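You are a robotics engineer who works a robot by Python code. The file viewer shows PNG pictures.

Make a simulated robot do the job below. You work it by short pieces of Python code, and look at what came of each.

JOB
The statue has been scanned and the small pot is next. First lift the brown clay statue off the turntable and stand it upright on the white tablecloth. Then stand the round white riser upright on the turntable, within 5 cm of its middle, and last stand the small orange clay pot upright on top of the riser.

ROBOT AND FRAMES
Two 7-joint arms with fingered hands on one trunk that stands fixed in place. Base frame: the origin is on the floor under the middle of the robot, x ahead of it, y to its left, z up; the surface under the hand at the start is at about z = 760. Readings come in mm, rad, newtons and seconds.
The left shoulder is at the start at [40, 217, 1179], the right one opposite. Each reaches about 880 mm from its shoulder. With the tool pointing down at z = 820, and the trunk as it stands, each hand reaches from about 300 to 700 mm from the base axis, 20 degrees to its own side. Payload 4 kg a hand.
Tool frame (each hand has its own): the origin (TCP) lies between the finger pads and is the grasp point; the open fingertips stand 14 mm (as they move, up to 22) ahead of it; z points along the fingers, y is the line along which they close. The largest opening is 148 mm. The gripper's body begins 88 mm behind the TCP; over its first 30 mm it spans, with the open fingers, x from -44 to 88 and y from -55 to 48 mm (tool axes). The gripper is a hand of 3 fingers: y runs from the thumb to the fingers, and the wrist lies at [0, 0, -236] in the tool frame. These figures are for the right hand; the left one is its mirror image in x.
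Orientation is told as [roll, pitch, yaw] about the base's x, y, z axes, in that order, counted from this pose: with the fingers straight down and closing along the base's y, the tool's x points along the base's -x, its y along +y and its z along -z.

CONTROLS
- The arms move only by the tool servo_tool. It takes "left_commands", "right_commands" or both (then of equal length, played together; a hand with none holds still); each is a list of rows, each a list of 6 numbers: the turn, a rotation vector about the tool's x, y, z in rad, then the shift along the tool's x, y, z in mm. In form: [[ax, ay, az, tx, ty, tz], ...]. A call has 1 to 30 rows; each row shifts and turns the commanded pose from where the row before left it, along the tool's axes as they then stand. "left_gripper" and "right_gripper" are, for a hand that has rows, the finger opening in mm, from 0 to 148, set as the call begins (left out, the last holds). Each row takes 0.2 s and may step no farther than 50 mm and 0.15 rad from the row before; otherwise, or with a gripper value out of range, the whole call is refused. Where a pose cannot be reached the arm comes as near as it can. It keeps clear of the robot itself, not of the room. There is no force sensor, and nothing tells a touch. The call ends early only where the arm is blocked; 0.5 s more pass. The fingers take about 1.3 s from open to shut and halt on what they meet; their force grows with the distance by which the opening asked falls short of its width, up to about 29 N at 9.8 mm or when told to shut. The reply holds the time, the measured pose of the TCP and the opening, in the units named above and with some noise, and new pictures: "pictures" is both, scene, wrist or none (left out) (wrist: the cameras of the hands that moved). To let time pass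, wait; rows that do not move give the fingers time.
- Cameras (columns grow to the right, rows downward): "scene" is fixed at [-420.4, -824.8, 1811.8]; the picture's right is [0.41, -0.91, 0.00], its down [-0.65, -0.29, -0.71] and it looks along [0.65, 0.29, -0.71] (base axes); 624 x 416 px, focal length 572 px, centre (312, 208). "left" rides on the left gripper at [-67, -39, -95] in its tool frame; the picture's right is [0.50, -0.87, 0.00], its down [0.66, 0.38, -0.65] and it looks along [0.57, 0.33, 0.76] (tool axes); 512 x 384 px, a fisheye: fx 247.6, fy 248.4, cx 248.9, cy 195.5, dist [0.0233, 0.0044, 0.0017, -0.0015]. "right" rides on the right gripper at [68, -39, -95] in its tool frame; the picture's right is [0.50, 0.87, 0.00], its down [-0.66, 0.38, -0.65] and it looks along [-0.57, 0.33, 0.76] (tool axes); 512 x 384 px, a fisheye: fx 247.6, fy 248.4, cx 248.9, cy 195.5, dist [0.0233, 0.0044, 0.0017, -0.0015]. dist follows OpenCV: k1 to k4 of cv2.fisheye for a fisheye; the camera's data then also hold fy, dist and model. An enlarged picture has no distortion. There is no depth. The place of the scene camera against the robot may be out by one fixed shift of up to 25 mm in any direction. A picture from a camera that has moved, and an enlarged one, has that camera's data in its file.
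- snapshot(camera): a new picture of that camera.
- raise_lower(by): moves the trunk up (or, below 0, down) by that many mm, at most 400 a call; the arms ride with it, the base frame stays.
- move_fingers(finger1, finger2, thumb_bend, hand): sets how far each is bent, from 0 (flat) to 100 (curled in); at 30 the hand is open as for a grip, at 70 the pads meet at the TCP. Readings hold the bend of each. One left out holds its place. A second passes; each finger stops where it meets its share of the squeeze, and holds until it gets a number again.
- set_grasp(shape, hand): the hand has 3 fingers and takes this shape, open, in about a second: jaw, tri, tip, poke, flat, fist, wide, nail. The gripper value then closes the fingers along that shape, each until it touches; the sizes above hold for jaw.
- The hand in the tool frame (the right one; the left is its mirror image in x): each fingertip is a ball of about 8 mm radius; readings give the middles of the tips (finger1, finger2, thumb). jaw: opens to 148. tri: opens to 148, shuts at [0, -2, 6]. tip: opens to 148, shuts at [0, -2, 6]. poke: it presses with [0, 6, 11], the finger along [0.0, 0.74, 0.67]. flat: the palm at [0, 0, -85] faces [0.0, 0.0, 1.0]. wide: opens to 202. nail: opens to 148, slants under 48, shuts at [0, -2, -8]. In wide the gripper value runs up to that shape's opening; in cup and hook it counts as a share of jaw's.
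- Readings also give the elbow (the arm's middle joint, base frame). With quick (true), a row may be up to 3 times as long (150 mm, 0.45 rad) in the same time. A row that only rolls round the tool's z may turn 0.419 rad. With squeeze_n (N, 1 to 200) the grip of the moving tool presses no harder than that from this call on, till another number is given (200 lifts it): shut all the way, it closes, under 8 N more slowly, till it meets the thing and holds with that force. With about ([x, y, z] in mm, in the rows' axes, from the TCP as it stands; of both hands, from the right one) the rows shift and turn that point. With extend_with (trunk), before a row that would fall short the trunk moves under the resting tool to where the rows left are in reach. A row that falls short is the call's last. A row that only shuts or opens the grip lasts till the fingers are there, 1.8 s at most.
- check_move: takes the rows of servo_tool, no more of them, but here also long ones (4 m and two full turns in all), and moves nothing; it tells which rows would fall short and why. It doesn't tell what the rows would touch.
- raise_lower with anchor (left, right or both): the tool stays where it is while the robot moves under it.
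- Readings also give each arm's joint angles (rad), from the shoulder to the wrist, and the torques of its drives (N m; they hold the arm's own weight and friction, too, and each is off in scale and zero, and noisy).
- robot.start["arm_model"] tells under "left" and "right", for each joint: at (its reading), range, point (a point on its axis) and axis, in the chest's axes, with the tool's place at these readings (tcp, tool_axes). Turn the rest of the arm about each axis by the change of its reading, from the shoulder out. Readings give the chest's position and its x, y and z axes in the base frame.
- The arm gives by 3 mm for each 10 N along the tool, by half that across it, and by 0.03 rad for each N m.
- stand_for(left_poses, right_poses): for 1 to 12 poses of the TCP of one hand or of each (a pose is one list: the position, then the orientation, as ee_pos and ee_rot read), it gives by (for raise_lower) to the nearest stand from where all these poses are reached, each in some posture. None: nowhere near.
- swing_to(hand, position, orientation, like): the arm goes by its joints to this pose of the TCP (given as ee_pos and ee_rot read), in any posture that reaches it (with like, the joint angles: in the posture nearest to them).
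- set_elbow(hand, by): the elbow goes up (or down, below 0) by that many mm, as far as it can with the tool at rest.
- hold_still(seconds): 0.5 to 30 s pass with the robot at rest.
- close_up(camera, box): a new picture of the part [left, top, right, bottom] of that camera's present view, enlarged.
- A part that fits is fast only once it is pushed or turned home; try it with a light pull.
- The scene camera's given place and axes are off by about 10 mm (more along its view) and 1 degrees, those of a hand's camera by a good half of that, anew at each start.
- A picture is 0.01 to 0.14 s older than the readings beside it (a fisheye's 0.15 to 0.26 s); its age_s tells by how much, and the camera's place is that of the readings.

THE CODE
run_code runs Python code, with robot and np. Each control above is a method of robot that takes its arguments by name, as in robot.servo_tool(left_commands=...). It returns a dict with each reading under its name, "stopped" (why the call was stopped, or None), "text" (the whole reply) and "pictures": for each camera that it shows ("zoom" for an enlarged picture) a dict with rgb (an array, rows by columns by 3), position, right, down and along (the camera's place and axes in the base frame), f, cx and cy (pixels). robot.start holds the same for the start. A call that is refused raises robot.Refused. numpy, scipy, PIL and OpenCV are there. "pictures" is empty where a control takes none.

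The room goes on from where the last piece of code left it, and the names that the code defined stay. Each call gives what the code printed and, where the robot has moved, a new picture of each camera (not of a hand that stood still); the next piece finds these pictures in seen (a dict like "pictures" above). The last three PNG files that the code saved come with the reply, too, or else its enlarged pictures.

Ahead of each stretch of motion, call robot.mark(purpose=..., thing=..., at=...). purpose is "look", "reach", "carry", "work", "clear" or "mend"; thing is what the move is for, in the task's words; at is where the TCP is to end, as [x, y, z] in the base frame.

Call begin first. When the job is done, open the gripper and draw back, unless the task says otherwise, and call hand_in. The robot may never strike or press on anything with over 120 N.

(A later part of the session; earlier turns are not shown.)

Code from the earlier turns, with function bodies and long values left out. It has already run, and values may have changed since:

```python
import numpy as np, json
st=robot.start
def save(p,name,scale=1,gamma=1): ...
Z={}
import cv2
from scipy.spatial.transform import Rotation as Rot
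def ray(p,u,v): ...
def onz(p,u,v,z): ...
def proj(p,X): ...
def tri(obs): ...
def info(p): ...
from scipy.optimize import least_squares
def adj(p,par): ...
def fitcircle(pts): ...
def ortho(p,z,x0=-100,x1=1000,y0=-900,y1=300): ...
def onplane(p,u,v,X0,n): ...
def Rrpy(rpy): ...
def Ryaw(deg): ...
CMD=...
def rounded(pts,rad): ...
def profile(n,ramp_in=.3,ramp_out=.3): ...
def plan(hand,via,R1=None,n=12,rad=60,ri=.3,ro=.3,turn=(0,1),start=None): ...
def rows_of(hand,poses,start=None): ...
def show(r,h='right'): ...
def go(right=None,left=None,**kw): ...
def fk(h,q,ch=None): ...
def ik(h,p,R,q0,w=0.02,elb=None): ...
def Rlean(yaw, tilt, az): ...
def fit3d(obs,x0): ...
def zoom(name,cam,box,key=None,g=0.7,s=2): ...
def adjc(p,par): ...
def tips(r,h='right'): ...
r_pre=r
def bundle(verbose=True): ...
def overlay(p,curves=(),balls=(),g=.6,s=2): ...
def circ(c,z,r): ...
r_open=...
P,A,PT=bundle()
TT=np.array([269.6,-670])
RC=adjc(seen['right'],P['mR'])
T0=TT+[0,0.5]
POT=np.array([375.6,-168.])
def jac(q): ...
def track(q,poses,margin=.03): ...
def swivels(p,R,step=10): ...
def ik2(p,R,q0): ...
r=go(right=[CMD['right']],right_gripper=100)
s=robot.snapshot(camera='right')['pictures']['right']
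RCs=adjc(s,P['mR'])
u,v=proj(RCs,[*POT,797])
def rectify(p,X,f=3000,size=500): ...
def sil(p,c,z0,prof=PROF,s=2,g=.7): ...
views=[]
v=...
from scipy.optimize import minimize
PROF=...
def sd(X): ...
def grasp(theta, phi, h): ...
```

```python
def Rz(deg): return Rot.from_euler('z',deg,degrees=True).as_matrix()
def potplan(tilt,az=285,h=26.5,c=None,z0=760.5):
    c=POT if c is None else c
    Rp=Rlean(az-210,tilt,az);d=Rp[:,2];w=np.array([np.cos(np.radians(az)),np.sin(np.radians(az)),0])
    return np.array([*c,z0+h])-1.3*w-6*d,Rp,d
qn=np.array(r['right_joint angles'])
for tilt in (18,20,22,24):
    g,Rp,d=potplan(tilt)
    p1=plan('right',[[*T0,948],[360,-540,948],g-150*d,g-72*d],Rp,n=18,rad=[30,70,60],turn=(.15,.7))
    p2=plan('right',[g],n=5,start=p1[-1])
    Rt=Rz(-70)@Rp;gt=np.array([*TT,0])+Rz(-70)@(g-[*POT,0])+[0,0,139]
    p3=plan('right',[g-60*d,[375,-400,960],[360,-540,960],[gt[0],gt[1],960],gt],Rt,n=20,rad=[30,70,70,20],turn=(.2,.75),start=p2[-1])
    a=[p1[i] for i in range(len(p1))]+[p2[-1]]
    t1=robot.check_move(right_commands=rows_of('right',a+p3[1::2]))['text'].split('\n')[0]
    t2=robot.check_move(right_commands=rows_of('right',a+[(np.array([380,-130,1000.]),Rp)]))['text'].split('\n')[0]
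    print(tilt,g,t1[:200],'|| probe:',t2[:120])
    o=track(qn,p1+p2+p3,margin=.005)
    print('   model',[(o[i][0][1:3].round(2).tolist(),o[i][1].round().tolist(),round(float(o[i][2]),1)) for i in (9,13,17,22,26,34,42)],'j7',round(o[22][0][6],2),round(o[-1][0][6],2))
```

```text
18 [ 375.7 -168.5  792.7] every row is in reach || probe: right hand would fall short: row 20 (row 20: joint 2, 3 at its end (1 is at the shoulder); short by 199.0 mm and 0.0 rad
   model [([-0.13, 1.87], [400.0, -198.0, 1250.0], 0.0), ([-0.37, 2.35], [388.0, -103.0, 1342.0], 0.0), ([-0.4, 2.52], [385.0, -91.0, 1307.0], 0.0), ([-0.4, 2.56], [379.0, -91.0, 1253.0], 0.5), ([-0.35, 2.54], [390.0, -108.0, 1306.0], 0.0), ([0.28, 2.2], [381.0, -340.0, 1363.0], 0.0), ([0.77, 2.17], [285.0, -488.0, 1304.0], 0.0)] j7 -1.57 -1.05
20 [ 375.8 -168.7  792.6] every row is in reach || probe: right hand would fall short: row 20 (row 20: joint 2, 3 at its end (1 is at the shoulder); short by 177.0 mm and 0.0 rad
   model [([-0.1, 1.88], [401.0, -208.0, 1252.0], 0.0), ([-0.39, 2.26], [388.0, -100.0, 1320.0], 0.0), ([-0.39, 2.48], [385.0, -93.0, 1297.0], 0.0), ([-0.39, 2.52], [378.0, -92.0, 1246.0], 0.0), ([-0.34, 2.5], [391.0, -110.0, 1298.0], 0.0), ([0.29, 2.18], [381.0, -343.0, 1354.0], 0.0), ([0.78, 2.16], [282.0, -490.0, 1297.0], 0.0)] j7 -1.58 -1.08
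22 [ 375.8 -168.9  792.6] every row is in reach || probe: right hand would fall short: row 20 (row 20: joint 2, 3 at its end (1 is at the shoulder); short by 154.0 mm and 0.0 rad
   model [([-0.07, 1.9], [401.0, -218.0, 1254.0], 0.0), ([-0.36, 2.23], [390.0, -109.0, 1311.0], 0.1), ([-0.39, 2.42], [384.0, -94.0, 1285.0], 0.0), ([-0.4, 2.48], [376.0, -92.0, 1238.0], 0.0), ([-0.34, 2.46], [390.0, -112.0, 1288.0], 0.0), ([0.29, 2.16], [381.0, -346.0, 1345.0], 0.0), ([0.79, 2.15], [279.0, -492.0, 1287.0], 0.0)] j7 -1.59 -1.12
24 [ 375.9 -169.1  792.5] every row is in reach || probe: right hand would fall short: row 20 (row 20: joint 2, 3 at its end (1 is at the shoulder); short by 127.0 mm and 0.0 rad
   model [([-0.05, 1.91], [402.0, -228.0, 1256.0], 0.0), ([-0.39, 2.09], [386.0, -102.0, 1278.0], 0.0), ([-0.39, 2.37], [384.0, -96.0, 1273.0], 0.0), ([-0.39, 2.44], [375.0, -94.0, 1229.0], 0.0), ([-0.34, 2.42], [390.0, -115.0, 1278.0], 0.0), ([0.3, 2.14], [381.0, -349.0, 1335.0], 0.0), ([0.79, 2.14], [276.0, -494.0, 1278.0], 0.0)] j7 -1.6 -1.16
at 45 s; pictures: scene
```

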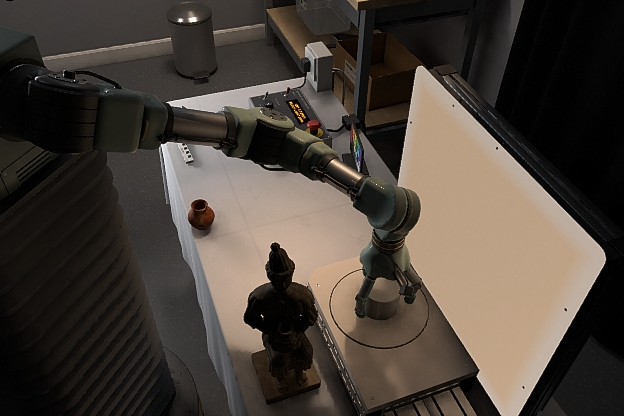

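```python
g,Rp,d=potplan(22)
p1=plan('right',[[*T0,948],[360,-540,948],g-150*d,g-72*d],Rp,n=21,rad=[30,70,60],turn=(.15,.72))
rows=rows_of('right',p1);print(max(np.linalg.norm(x[3:]) for x in rows),max(np.linalg.norm(x[:3]) for x in rows))
c=robot.check_move(right_commands=rows);print(c['text'])
if 'every row is in reach' in c['text']:
    robot.mark(purpose='reach',thing='small orange clay pot',at=[float(x) for x in g])
    r=go(right=p1)
    zoom('k1','scene',[150,140,270,250],None,0.7)
    zoom('k2','right',[150,70,340,250],'R7',0.7)
    zoom('k3','right',[60,40,440,340],'R7',0.7)
```

```text
36.361805002797595 0.12009518391200219
every row is in reach
right fingertips at the last pose, as now bent (base frame): [[342.0, -232.0, 842.0], [369.0, -142.0, 876.0], [439.0, -207.0, 842.0]]
t 50.6 stopped None
   right ee_pos [384.7, -197.0, 857.6]
   right ee_rot [0.201, -0.33, 1.27]
   right opening 97.3
   right bend [43.0, 43.0, 44.0]
   right fingertips [[49.7, 28.3, 6.3], [-49.7, 29.8, 5.1], [-0.2, -58.1, 5.6]]
   right joint angles [1.538, -0.407, 2.391, 1.866, 1.41, 1.381, -1.676]
   right joint torques [10.06, 0.18, -5.64, 1.16, -0.12, 0.1, 0.19]
   right elbow [383.2, -88.7, 1279.5]
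   chest [6.1, 1.6, 1311.6] cmd [ 382.8 -195.   859.3]
k1 {'position': [-420.4, -824.8, 1811.8], 'right': [0.4067, -0.9136, 0.0], 'down': [-0.6455, -0.2873, -0.7077], 'along': [0.6465, 0.2878, -0.7065], 'f': 2161.2, 'cx': 697.7, 'cy': 257.2, 'age_s': 0.105} ['stopped', 'text', '3.78 times; it has an f, cx and cy of its own']
k2 {'position': [410.7, -302.4, 916.2], 'right': [-0.9673, -0.2536, -0.0011], 'down': [-0.1167, 0.4414, 0.8897], 'along': [-0.2252, 0.8608, -0.4565], 'f': 583.0, 'cx': 267.4, 'cy': 356.9, 'age_s': 0.189} ['stopped', 'text', '2.35 times; it has an f, cx and cy of its own']
k3 {'position': [410.7, -302.4, 916.2], 'right': [-0.9673, -0.2536, -0.0011], 'down': [-0.1167, 0.4414, 0.8897], 'along': [-0.2252, 0.8608, -0.4565], 'f': 228.8, 'cx': 253.5, 'cy': 265.7, 'age_s': 0.189} ['stopped', 'text', '0.92 times; it has an f, cx and cy of its own']
at 51 s; pictures: scene, right, k1.png, k2.png, k3.png
```

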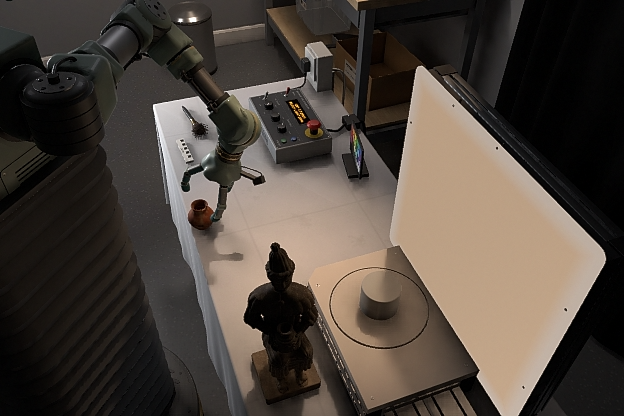

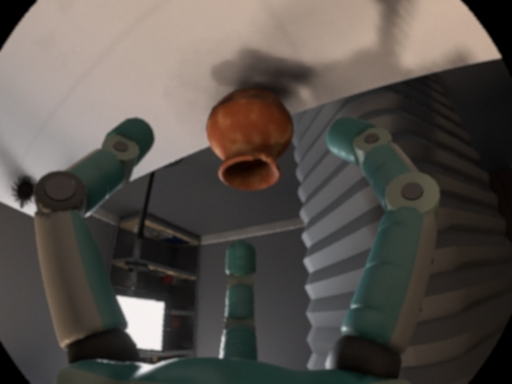

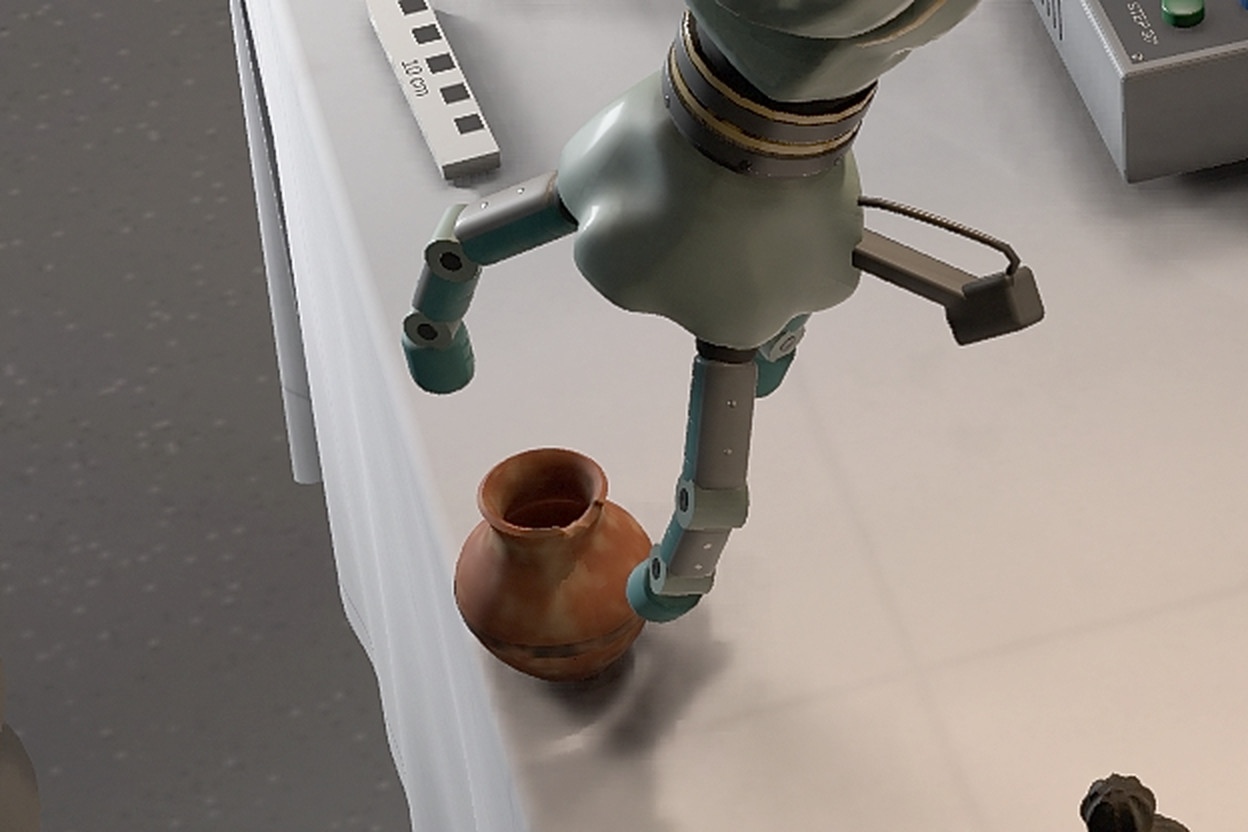

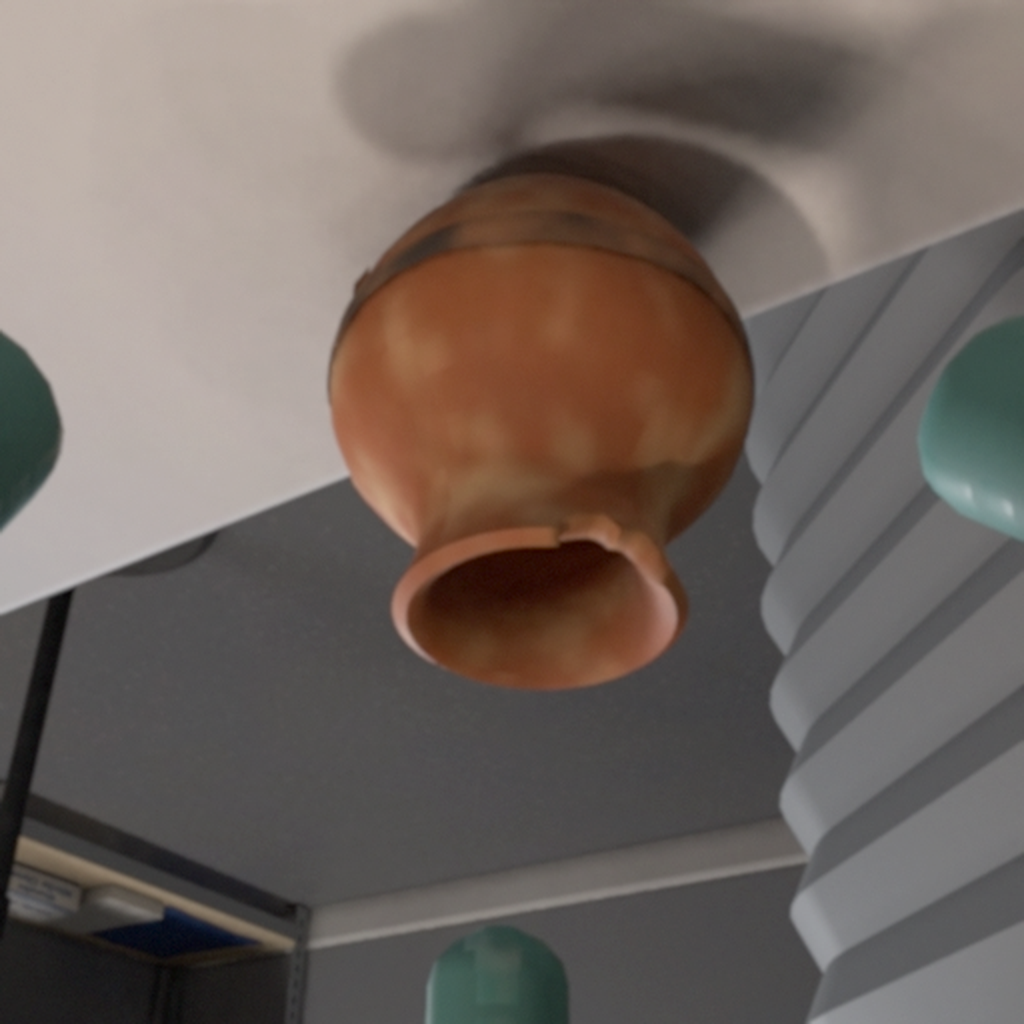

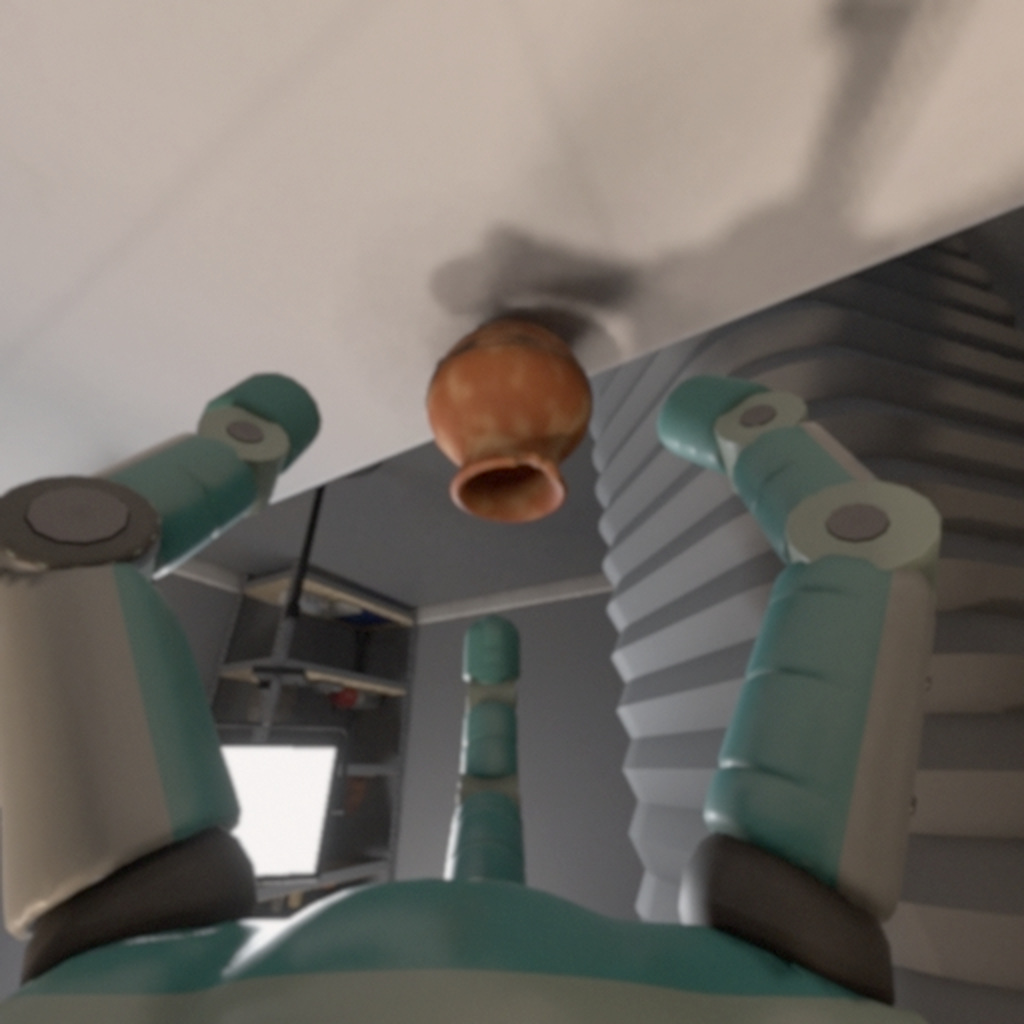

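```python
A['k1']=adj(Z['k1'],P['S']);A['k2']=adjc(Z['k2'],P['mR'])
K2=[(391,608),(689,607),(540,690),(480,533),(540,527),(415,565),(430,663),(650,663),(675,572)]
K1=[(478,497),(608,487),(552,448),(530,537),(500,460),(590,457),(490,524)]
print('rim both',*fit3d({'k1':K1,'k2':K2},[375,-168,829,20.7]))
for z in (826,828,830): print(z,'hand',fitcircle([onz(A['k2'],u/2,v/2,z) for u,v in K2])[:2],'scene',fitcircle([onz(A['k1'],u/2,v/2,z) for u,v in K1])[:2])
tp=tips(r);print(tp)
im=sil(A['k1'],POT,760.5);im2=overlay(dict(A['k1'],rgb=cv2.resize(im,None,fx=.5,fy=.5,interpolation=cv2.INTER_AREA)),balls=[(t,8) for t in tp],g=1);save(im2,'a.png')
im=sil(A['k2'],POT,760.5);im2=overlay(dict(A['k2'],rgb=cv2.resize(im,None,fx=.5,fy=.5,interpolation=cv2.INTER_AREA)),balls=[(t,8) for t in tp],g=1);save(im2,'b.png')
```

```text
rim both [ 370.6 -171.   833.1   20.5] [-0.5  0.8 -0.6  0.7  0.3  0.3  0.4 -0.1 -0.6  0.3 -0.1 -0.3 -0.2  0.1
 -0.2 -0.4]
826 hand (array([ 367.8, -159.9]), np.float64(22.08135712050353)) scene (array([ 376.3, -166.8]), np.float64(20.992280527448422))
828 hand (array([ 368.6, -162.9]), np.float64(21.604762804962647)) scene (array([ 374.7, -168.1]), np.float64(20.949220668511046))
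830 hand (array([ 369.5, -166. ]), np.float64(21.12816848941179)) scene (array([ 373. , -169.5]), np.float64(20.906160809570153))
[[ 343.1 -233.2  841. ]
 [ 369.7 -143.4  874.6]
 [ 439.7 -208.1  841.5]]
at 51 s; pictures: a.png, b.png
```

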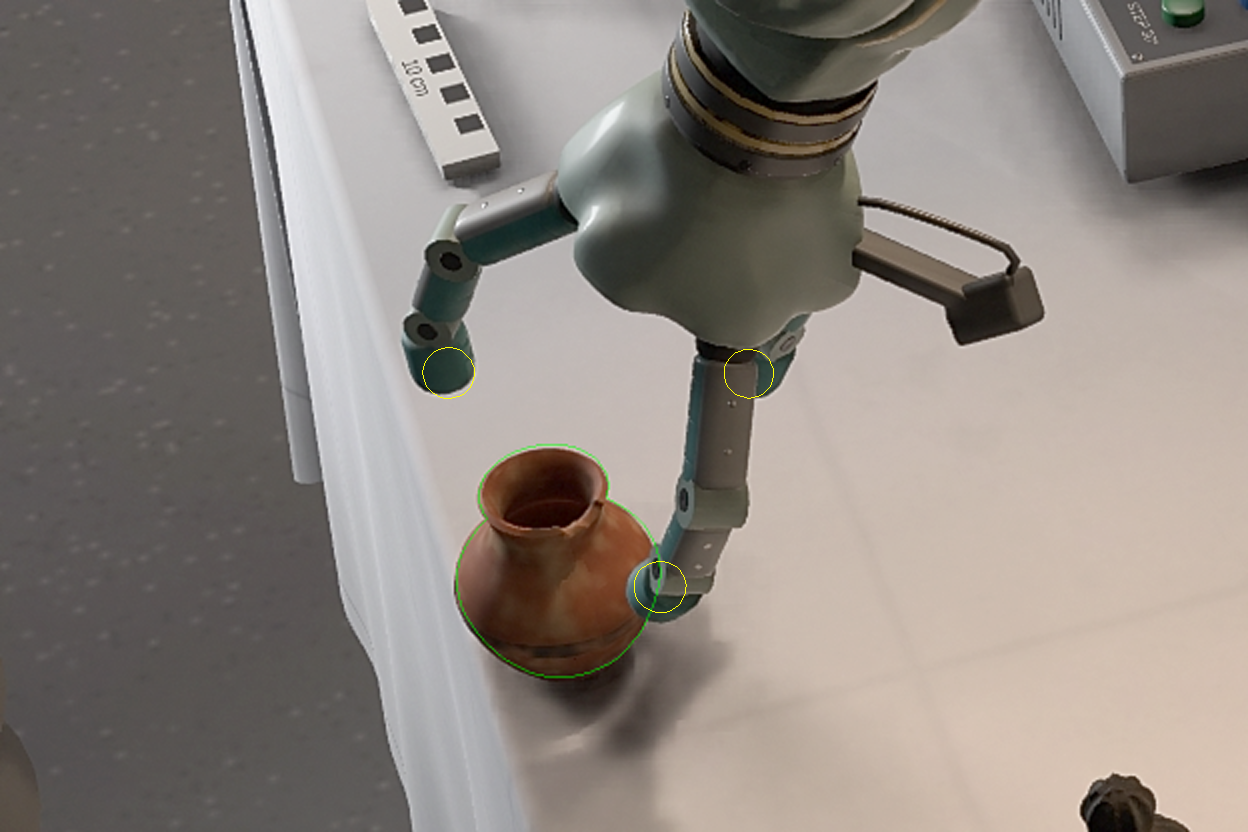

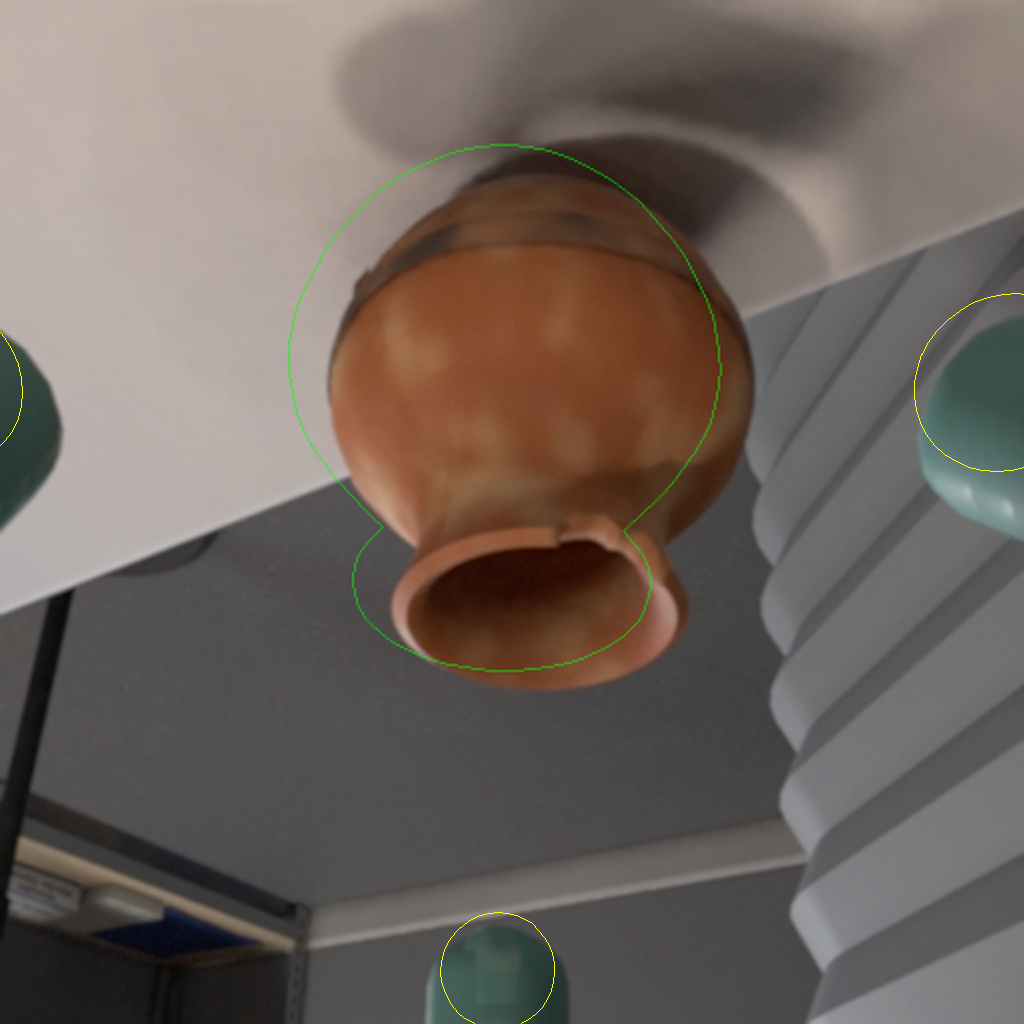

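```python
def toolcam(p,pose=None):
    q=dict(p);q['position']=np.array([67.6,-39,-95.]);q['right']=np.array([.5,.866,0]);q['down']=np.array([-.655,.3782,-.6542]);q['along']=np.array([-.5665,.3271,.7563])
    q=adjc(q,P['mR'])
    if pose is not None:
        t,R=pose;q['position']=t+R@q['position']
        for k in ('right','down','along'): q[k]=R@q[k]
    return q
for nm,rr,zz in [('start',st,st['pictures']['right']),('pre',r_pre,Z['h1']),('open',r_open,Z['g2']),('now',r,Z['k2'])]:
    R=Rrpy(rr['right_ee_rot']);print(nm,R.T@(np.array(zz['position'])-rr['right_ee_pos']),(R.T@np.array(zz['along'])).round(4).tolist())
A['k2']=toolcam(Z['k2'],CMD['right']);A['k3']=toolcam(Z['k3'],CMD['right'])
tpc=CMD['right'][0]+np.array(r['right_fingertips'])@CMD['right'][1].T
for z in (826,828,830,832,834): print(z,'hand (commanded frame)',fitcircle([onz(A['k2'],u/2,v/2,z) for u,v in K2])[:2])
print('rim both',*fit3d({'k1':K1,'k2':K2},[375,-168,829,20.7]))
print('fk',fk('right',np.array(r['right_joint angles']),r['chest position'])[0])
save(overlay(A['k3'],balls=[(t,8) for t in tpc],g=.7),'a.png')
save(overlay(A['k1'],balls=[(t,8) for t in tpc],g=.7),'b.png')
```

```text
start [ 69.  -40.9 -95.4] [-0.5662, 0.3271, 0.7566]
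pre [ 69.4 -40.2 -95.1] [-0.5671, 0.3254, 0.7567]
open [ 68.4 -40.6 -94.7] [-0.5669, 0.3244, 0.7573]
now [ 69.  -37.8 -95. ] [-0.5667, 0.3256, 0.7569]
826 hand (commanded frame) (array([ 366.1, -153.9]), np.float64(22.571150264450576))
828 hand (commanded frame) (array([ 367. , -156.9]), np.float64(22.09413533415626))
830 hand (commanded frame) (array([ 367.8, -160. ]), np.float64(21.617120403864046))
832 hand (commanded frame) (array([ 368.7, -163. ]), np.float64(21.140105473569946))
834 hand (commanded frame) (array([ 369.5, -166.1]), np.float64(20.663090543275324))
rim both [ 369.4 -170.8  836.    20.3] [-1.3  2.4 -2.2  2.9 -1.9  0.2  1.2  1.1 -1.8  1.6 -0.6 -1.4  0.2  1.8
 -0.2 -2. ]
fk [ 381.4 -194.7  859.2]
at 51 s; pictures: a.png, b.png
```

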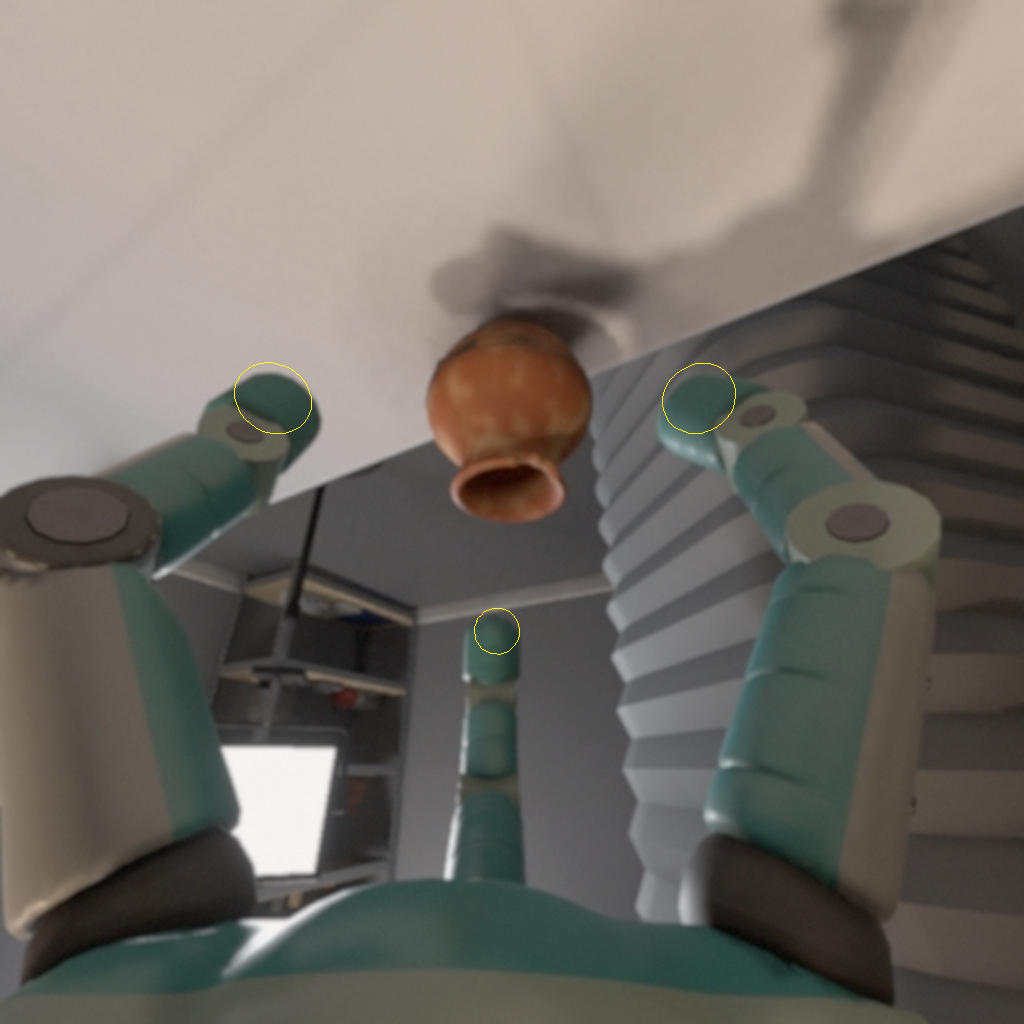

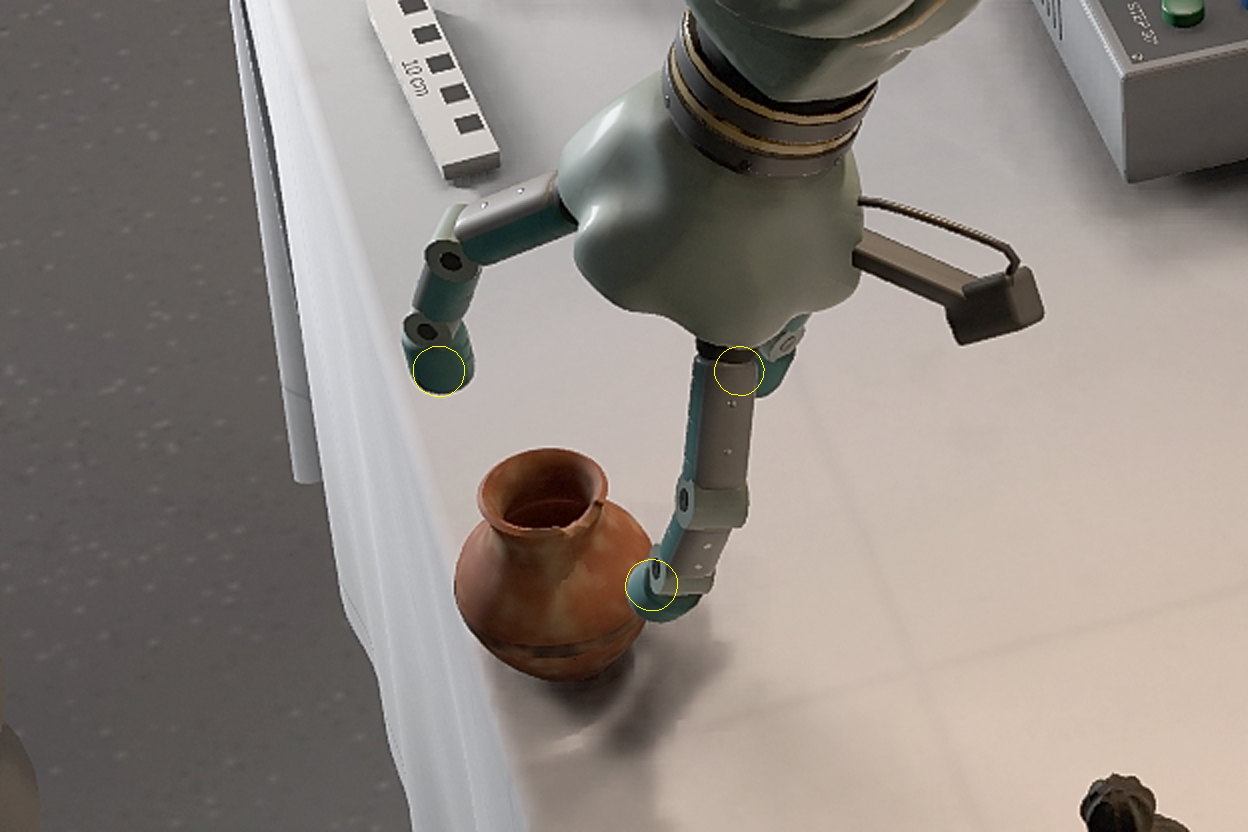

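```python
mR0=P['mR'].copy();P['mR']=mR0+np.array([0.4,-2.0,0,0,0,0])
A['k2']=toolcam(Z['k2'],CMD['right'])
KB=[(329,385),(350,325),(420,262),(530,244),(640,260),(720,312),(752,375)]
for z in (790,792,794,796,798): print(z,'belly',fitcircle([onz(A['k2'],u/2,v/2,z) for u,v in KB])[:2])
for z in (830,832,834): print(z,'rim',fitcircle([onz(A['k2'],u/2,v/2,z) for u,v in K2])[:2])
POT2=np.array([369.8,-168.0]);Z0=763.5
g,Rp,d=potplan(22,h=27,c=POT2,z0=Z0);print(g)
pr=plan('right',[g-45*d,g],Rp,n=7,rad=15,ri=.35,ro=.55)
c=robot.check_move(right_commands=rows_of('right',pr));print(c['text'])
if 'every row is in reach' in c['text']:
    robot.mark(purpose='reach',thing='small orange clay pot',at=[float(x) for x in g])
    r=go(right=pr,right_gripper=90)
    zoom('k4','scene',[160,165,260,250],None,0.7)
    zoom('k5','right',[110,60,380,310],'R8',0.7)
```

```text
790 belly (array([ 367.8, -161.4]), np.float64(33.429164158849346))
792 belly (array([ 368.4, -163.5]), np.float64(32.91030009032234))
794 belly (array([ 369. , -165.7]), np.float64(32.39143602179232))
796 belly (array([ 369.6, -167.8]), np.float64(31.872571953263762))
798 belly (array([ 370.2, -169.9]), np.float64(31.35370788473633))
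830 rim (array([ 368.4, -163.7]), np.float64(21.19262621631119))
832 rim (array([ 369.3, -166.7]), np.float64(20.715611286020213))
834 rim (array([ 370.2, -169.8]), np.float64(20.23859635572373))
[ 370.  -168.9  796.1]
every row is in reach
right fingertips at the last pose, as now bent (base frame): [[329.0, -206.0, 779.0], [357.0, -116.0, 812.0], [426.0, -181.0, 779.0]]
t 52.2 stopped None
   right ee_pos [371.4, -169.7, 796.6]
   right ee_rot [0.201, -0.33, 1.269]
   right opening 89.6
   right bend [46.0, 46.0, 46.0]
   right fingertips [[45.7, 26.0, 5.8], [-44.9, 26.8, 5.9], [0.7, -53.0, 6.4]]
   right joint angles [1.408, -0.417, 2.456, 1.759, 1.562, 1.264, -1.635]
   right joint torques [10.52, -0.04, -5.07, 0.34, 0.0, 0.05, 0.22]
   right elbow [370.6, -88.4, 1238.4]
   chest [5.7, 1.4, 1313.8] cmd [ 370.  -168.9  796.1]
k4 {'position': [-420.4, -824.8, 1811.8], 'right': [0.4067, -0.9136, 0.0], 'down': [-0.6455, -0.2873, -0.7077], 'along': [0.6465, 0.2878, -0.7065], 'f': 2796.9, 'cx': 811.2, 'cy': 210.4, 'age_s': 0.096} ['stopped', 'text', '4.89 times; it has an f, cx and cy of its own']
k5 {'position': [398.5, -275.3, 855.3], 'right': [-0.9673, -0.2534, 0.0016], 'down': [-0.1144, 0.4426, 0.8893], 'along': [-0.2261, 0.8602, -0.4572], 'f': 381.0, 'cx': 264.9, 'cy': 279.3, 'age_s': 0.18} ['stopped', 'text', '1.54 times; it has an f, cx and cy of its own']
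at 52 s; pictures: scene, right, k4.png, k5.png
```

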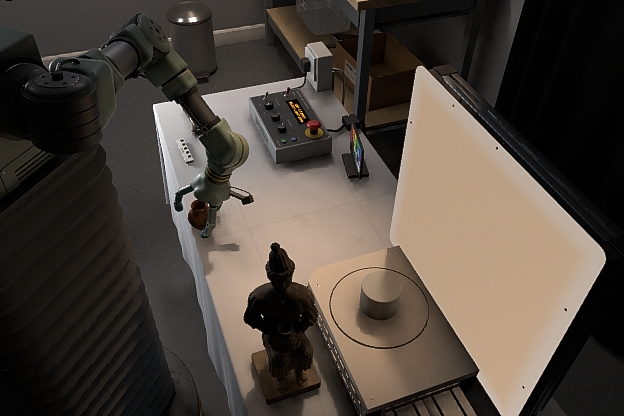

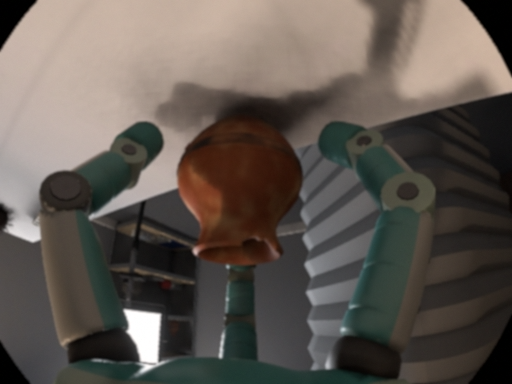

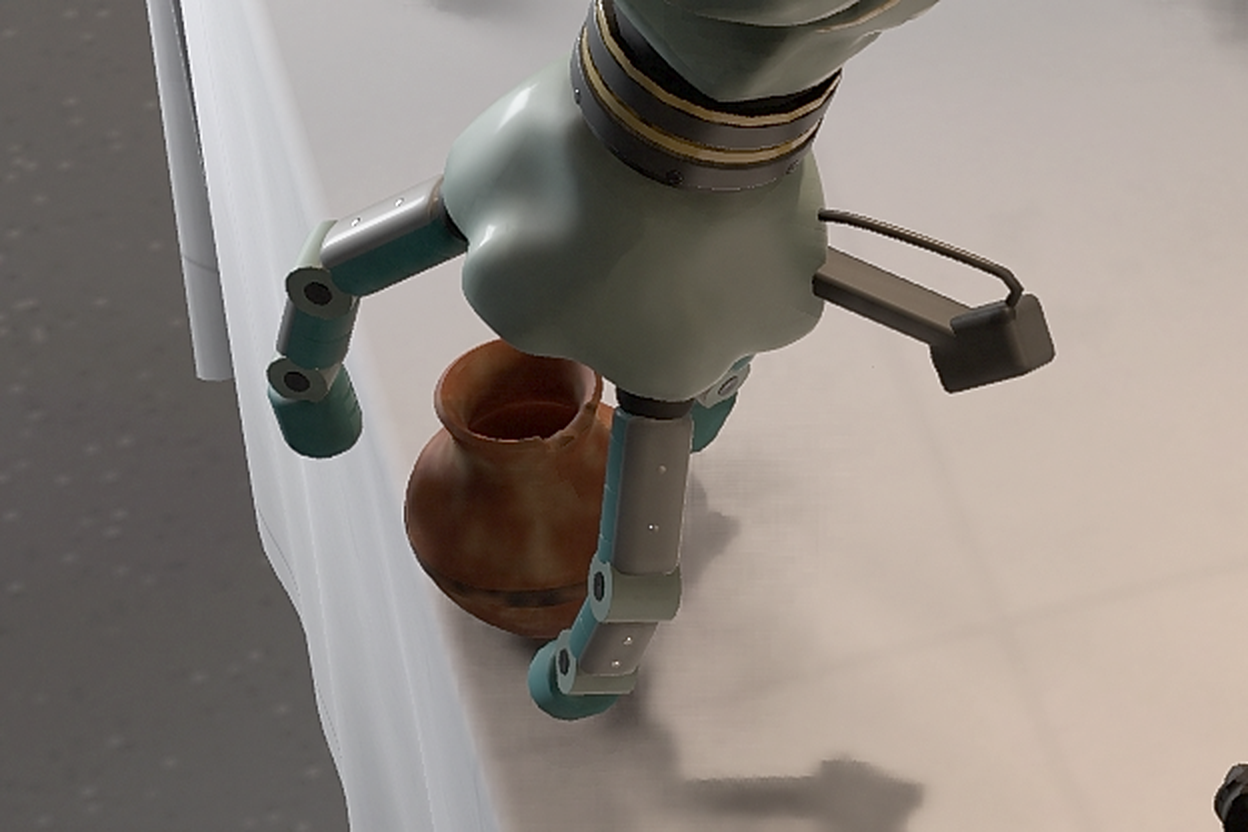

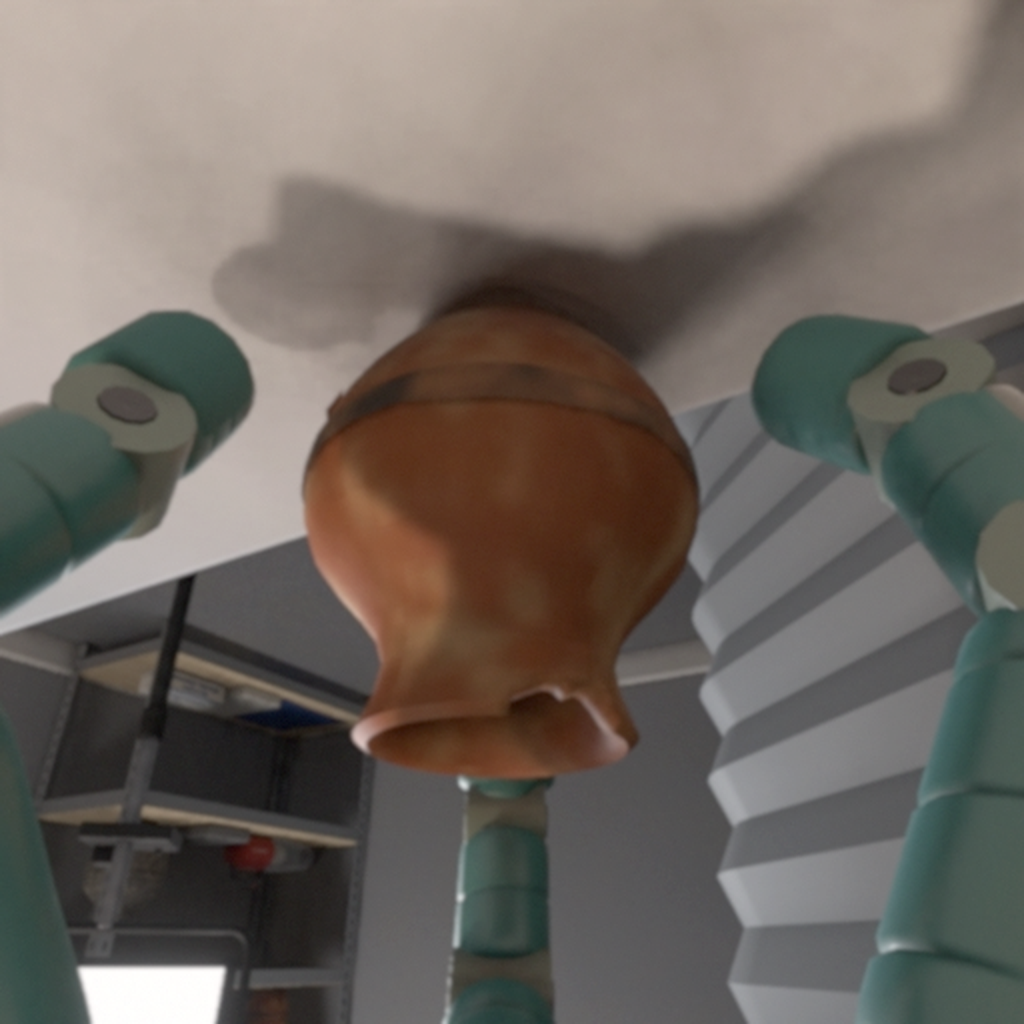

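```python
A['k5']=toolcam(Z['k5'],CMD['right']);A['k4']=adj(Z['k4'],P['S'])
def fitring(obs,x0):
    def f(x):
        out=[]
        for c,L in obs.items():
            pts=np.array([proj(A[c],[x[0]+x[3]*np.cos(a),x[1]+x[3]*np.sin(a),x[2]]) for a in np.linspace(0,2*np.pi,181)])*2
            for u,v in L:
                a,b=pts[:-1],pts[1:];t=np.clip(((np.array([u,v])-a)*(b-a)).sum(1)/((b-a)**2).sum(1),0,1)
                out.append(np.linalg.norm(a+t[:,None]*(b-a)-[u,v],axis=1).min())
        return out
    s=least_squares(f,x0,diff_step=1e-4);return s.x,np.round(s.fun,1)
K5=[(351,737),(637,740),(500,778),(430,705),(400,769),(600,769)]
KB5=[(303,495),(320,450),(400,407),(500,399),(600,410),(680,455),(698,510)]
rim,e=fitring({'k2':K2,'k5':K5},[369.5,-167.5,832,20.7]);print('rim',rim,e)
bel,e=fitring({'k2':KB,'k5':KB5},[369.5,-167.5,794,32.7]);print('belly',bel,e)
tpc=CMD['right'][0]+np.array(r['right_fingertips'])@CMD['right'][1].T;print(tpc,tpc.mean(0))
im=sil(A['k5'],(rim[:2]+bel[:2])/2,rim[2]-67);im2=overlay(dict(A['k5'],rgb=cv2.resize(im,None,fx=.5,fy=.5,interpolation=cv2.INTER_AREA)),balls=[(t,8) for t in tpc],g=1);save(im2,'a.png')
save(overlay(A['k4'],[circ(rim,rim[2],rim[3]),circ(bel,bel[2],bel[3])],balls=[(t,8) for t in tpc],g=.7),'b.png')
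```

```text
rim [ 367.6 -159.8  827.5   21.7] [2.4 1.  1.2 0.6 0.1 2.  1.  1.4 1.6 2.2 4.9 0.4 4.7 1.4 1.1]
belly [ 366.5 -156.   785.2   35. ] [4.4 3.1 3.6 3.2 1.4 0.4 1.5 2.5 4.6 2.3 3.1 0.7 1.  0.6]
[[ 332.  -202.4  780.7]
 [ 356.2 -120.2  810.2]
 [ 419.9 -179.1  780. ]] [ 369.4 -167.2  790.3]
at 52 s; pictures: a.png, b.png
```

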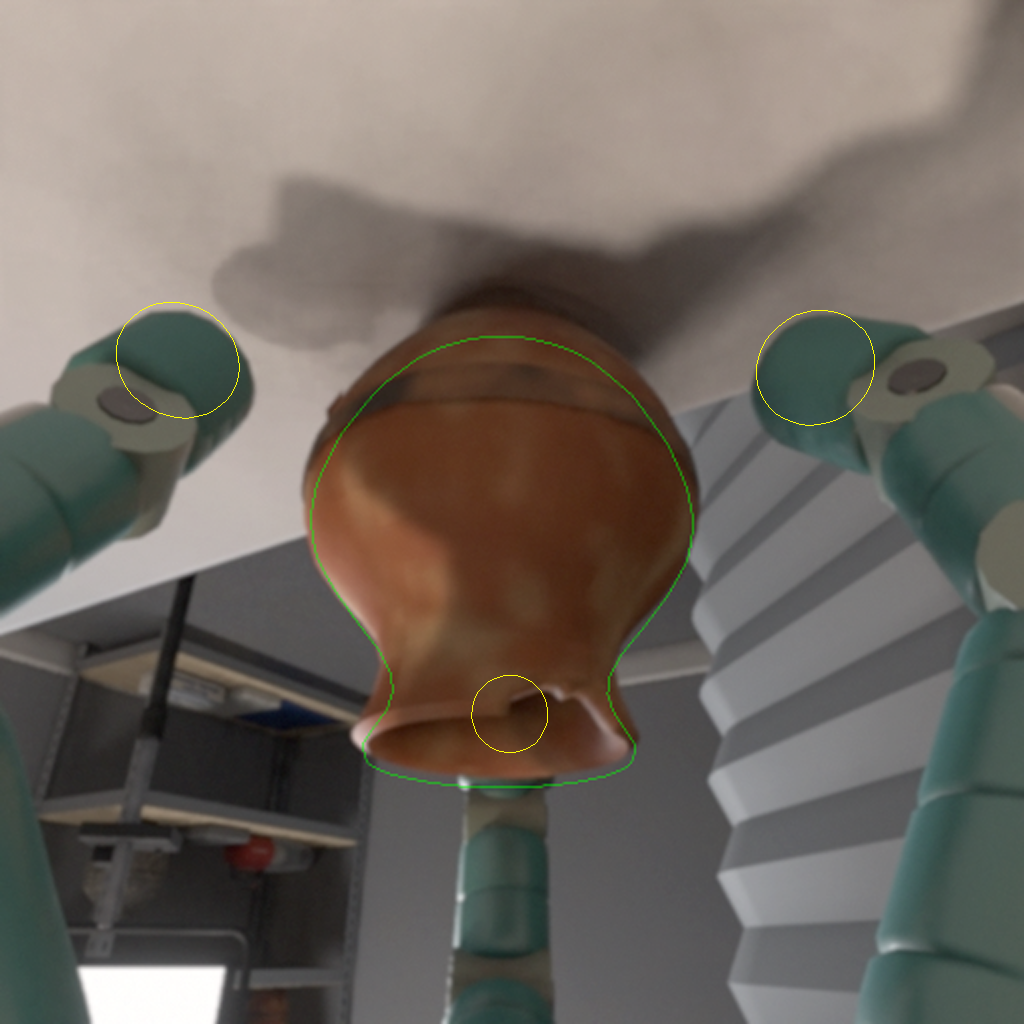

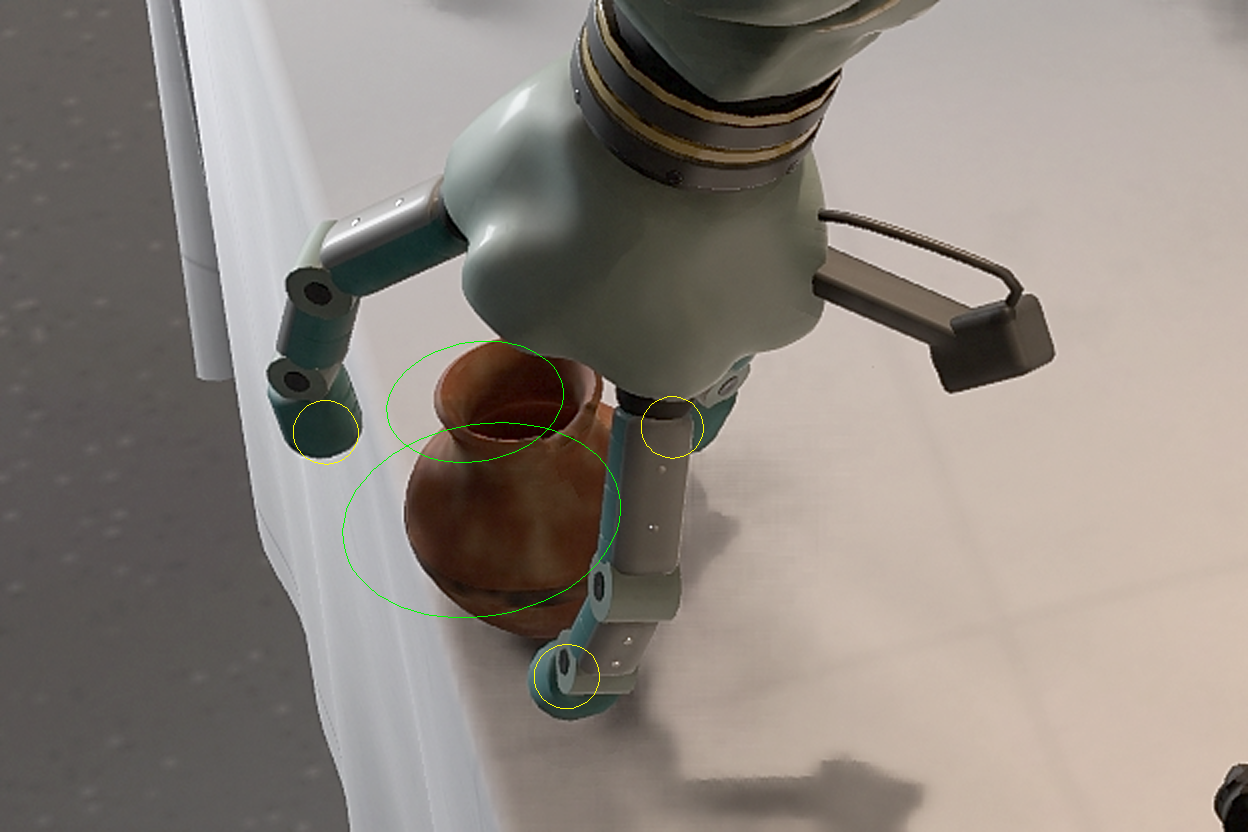

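```python
K4=[(435,393),(450,432),(510,447),(603,390),(460,356),(500,339)]
KB4=[(405,510),(430,565),(480,587),(530,592),(580,584)]
for nm,pose in [('commanded',CMD['right']),('measured',(np.array(r['right_ee_pos']),Rrpy(r['right_ee_rot'])))]:
    A['k5']=toolcam(Z['k5'],pose)
    rim,e=fitring({'k4':K4,'k5':K5},[372,-168,829,20.7]);print(nm,'rim',rim,e)
    bel,e=fitring({'k4':KB4,'k5':KB5},[372,-168,790,32.7]);print(nm,'belly',bel,e)
    tpc=pose[0]+np.array(r['right_fingertips'])@pose[1].T;print('tips centre',tpc.mean(0))
im=sil(A['k5'],(rim[:2]+bel[:2])/2,rim[2]-67.5);im2=overlay(dict(A['k5'],rgb=cv2.resize(im,None,fx=.5,fy=.5,interpolation=cv2.INTER_AREA)),balls=[(t,8) for t in tpc],g=1);save(im2,'a.png')
im=sil(A['k4'],(rim[:2]+bel[:2])/2,rim[2]-67.5);im2=overlay(dict(A['k4'],rgb=cv2.resize(im,None,fx=.5,fy=.5,interpolation=cv2.INTER_AREA)),balls=[(t,8) for t in tpc],g=1);save(im2,'b.png')
```

```text
commanded rim [ 371.3 -170.3  830.4   20.1] [1.3 1.4 5.  4.6 4.  3.8 6.7 0.7 2.  4.9 2.9 0.1]
commanded belly [ 369.9 -169.4  793.4   31.2] [0.1 0.4 1.2 1.2 4.8 0.7 1.8 0.6 4.2 0.  0.6 0.9]
tips centre [ 369.4 -167.2  790.3]
measured rim [ 372.  -169.9  830.5   20.2] [1.  0.5 2.7 4.1 2.1 1.4 4.3 1.3 0.5 4.4 1.  1.3]
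measured belly [ 370.8 -168.8  792.9   31.6] [1.3 0.1 0.3 2.2 5.6 0.2 2.  0.4 4.7 0.6 0.1 0.7]
tips centre [ 370.7 -168.   790.8]
at 52 s; pictures: a.png, b.png
```

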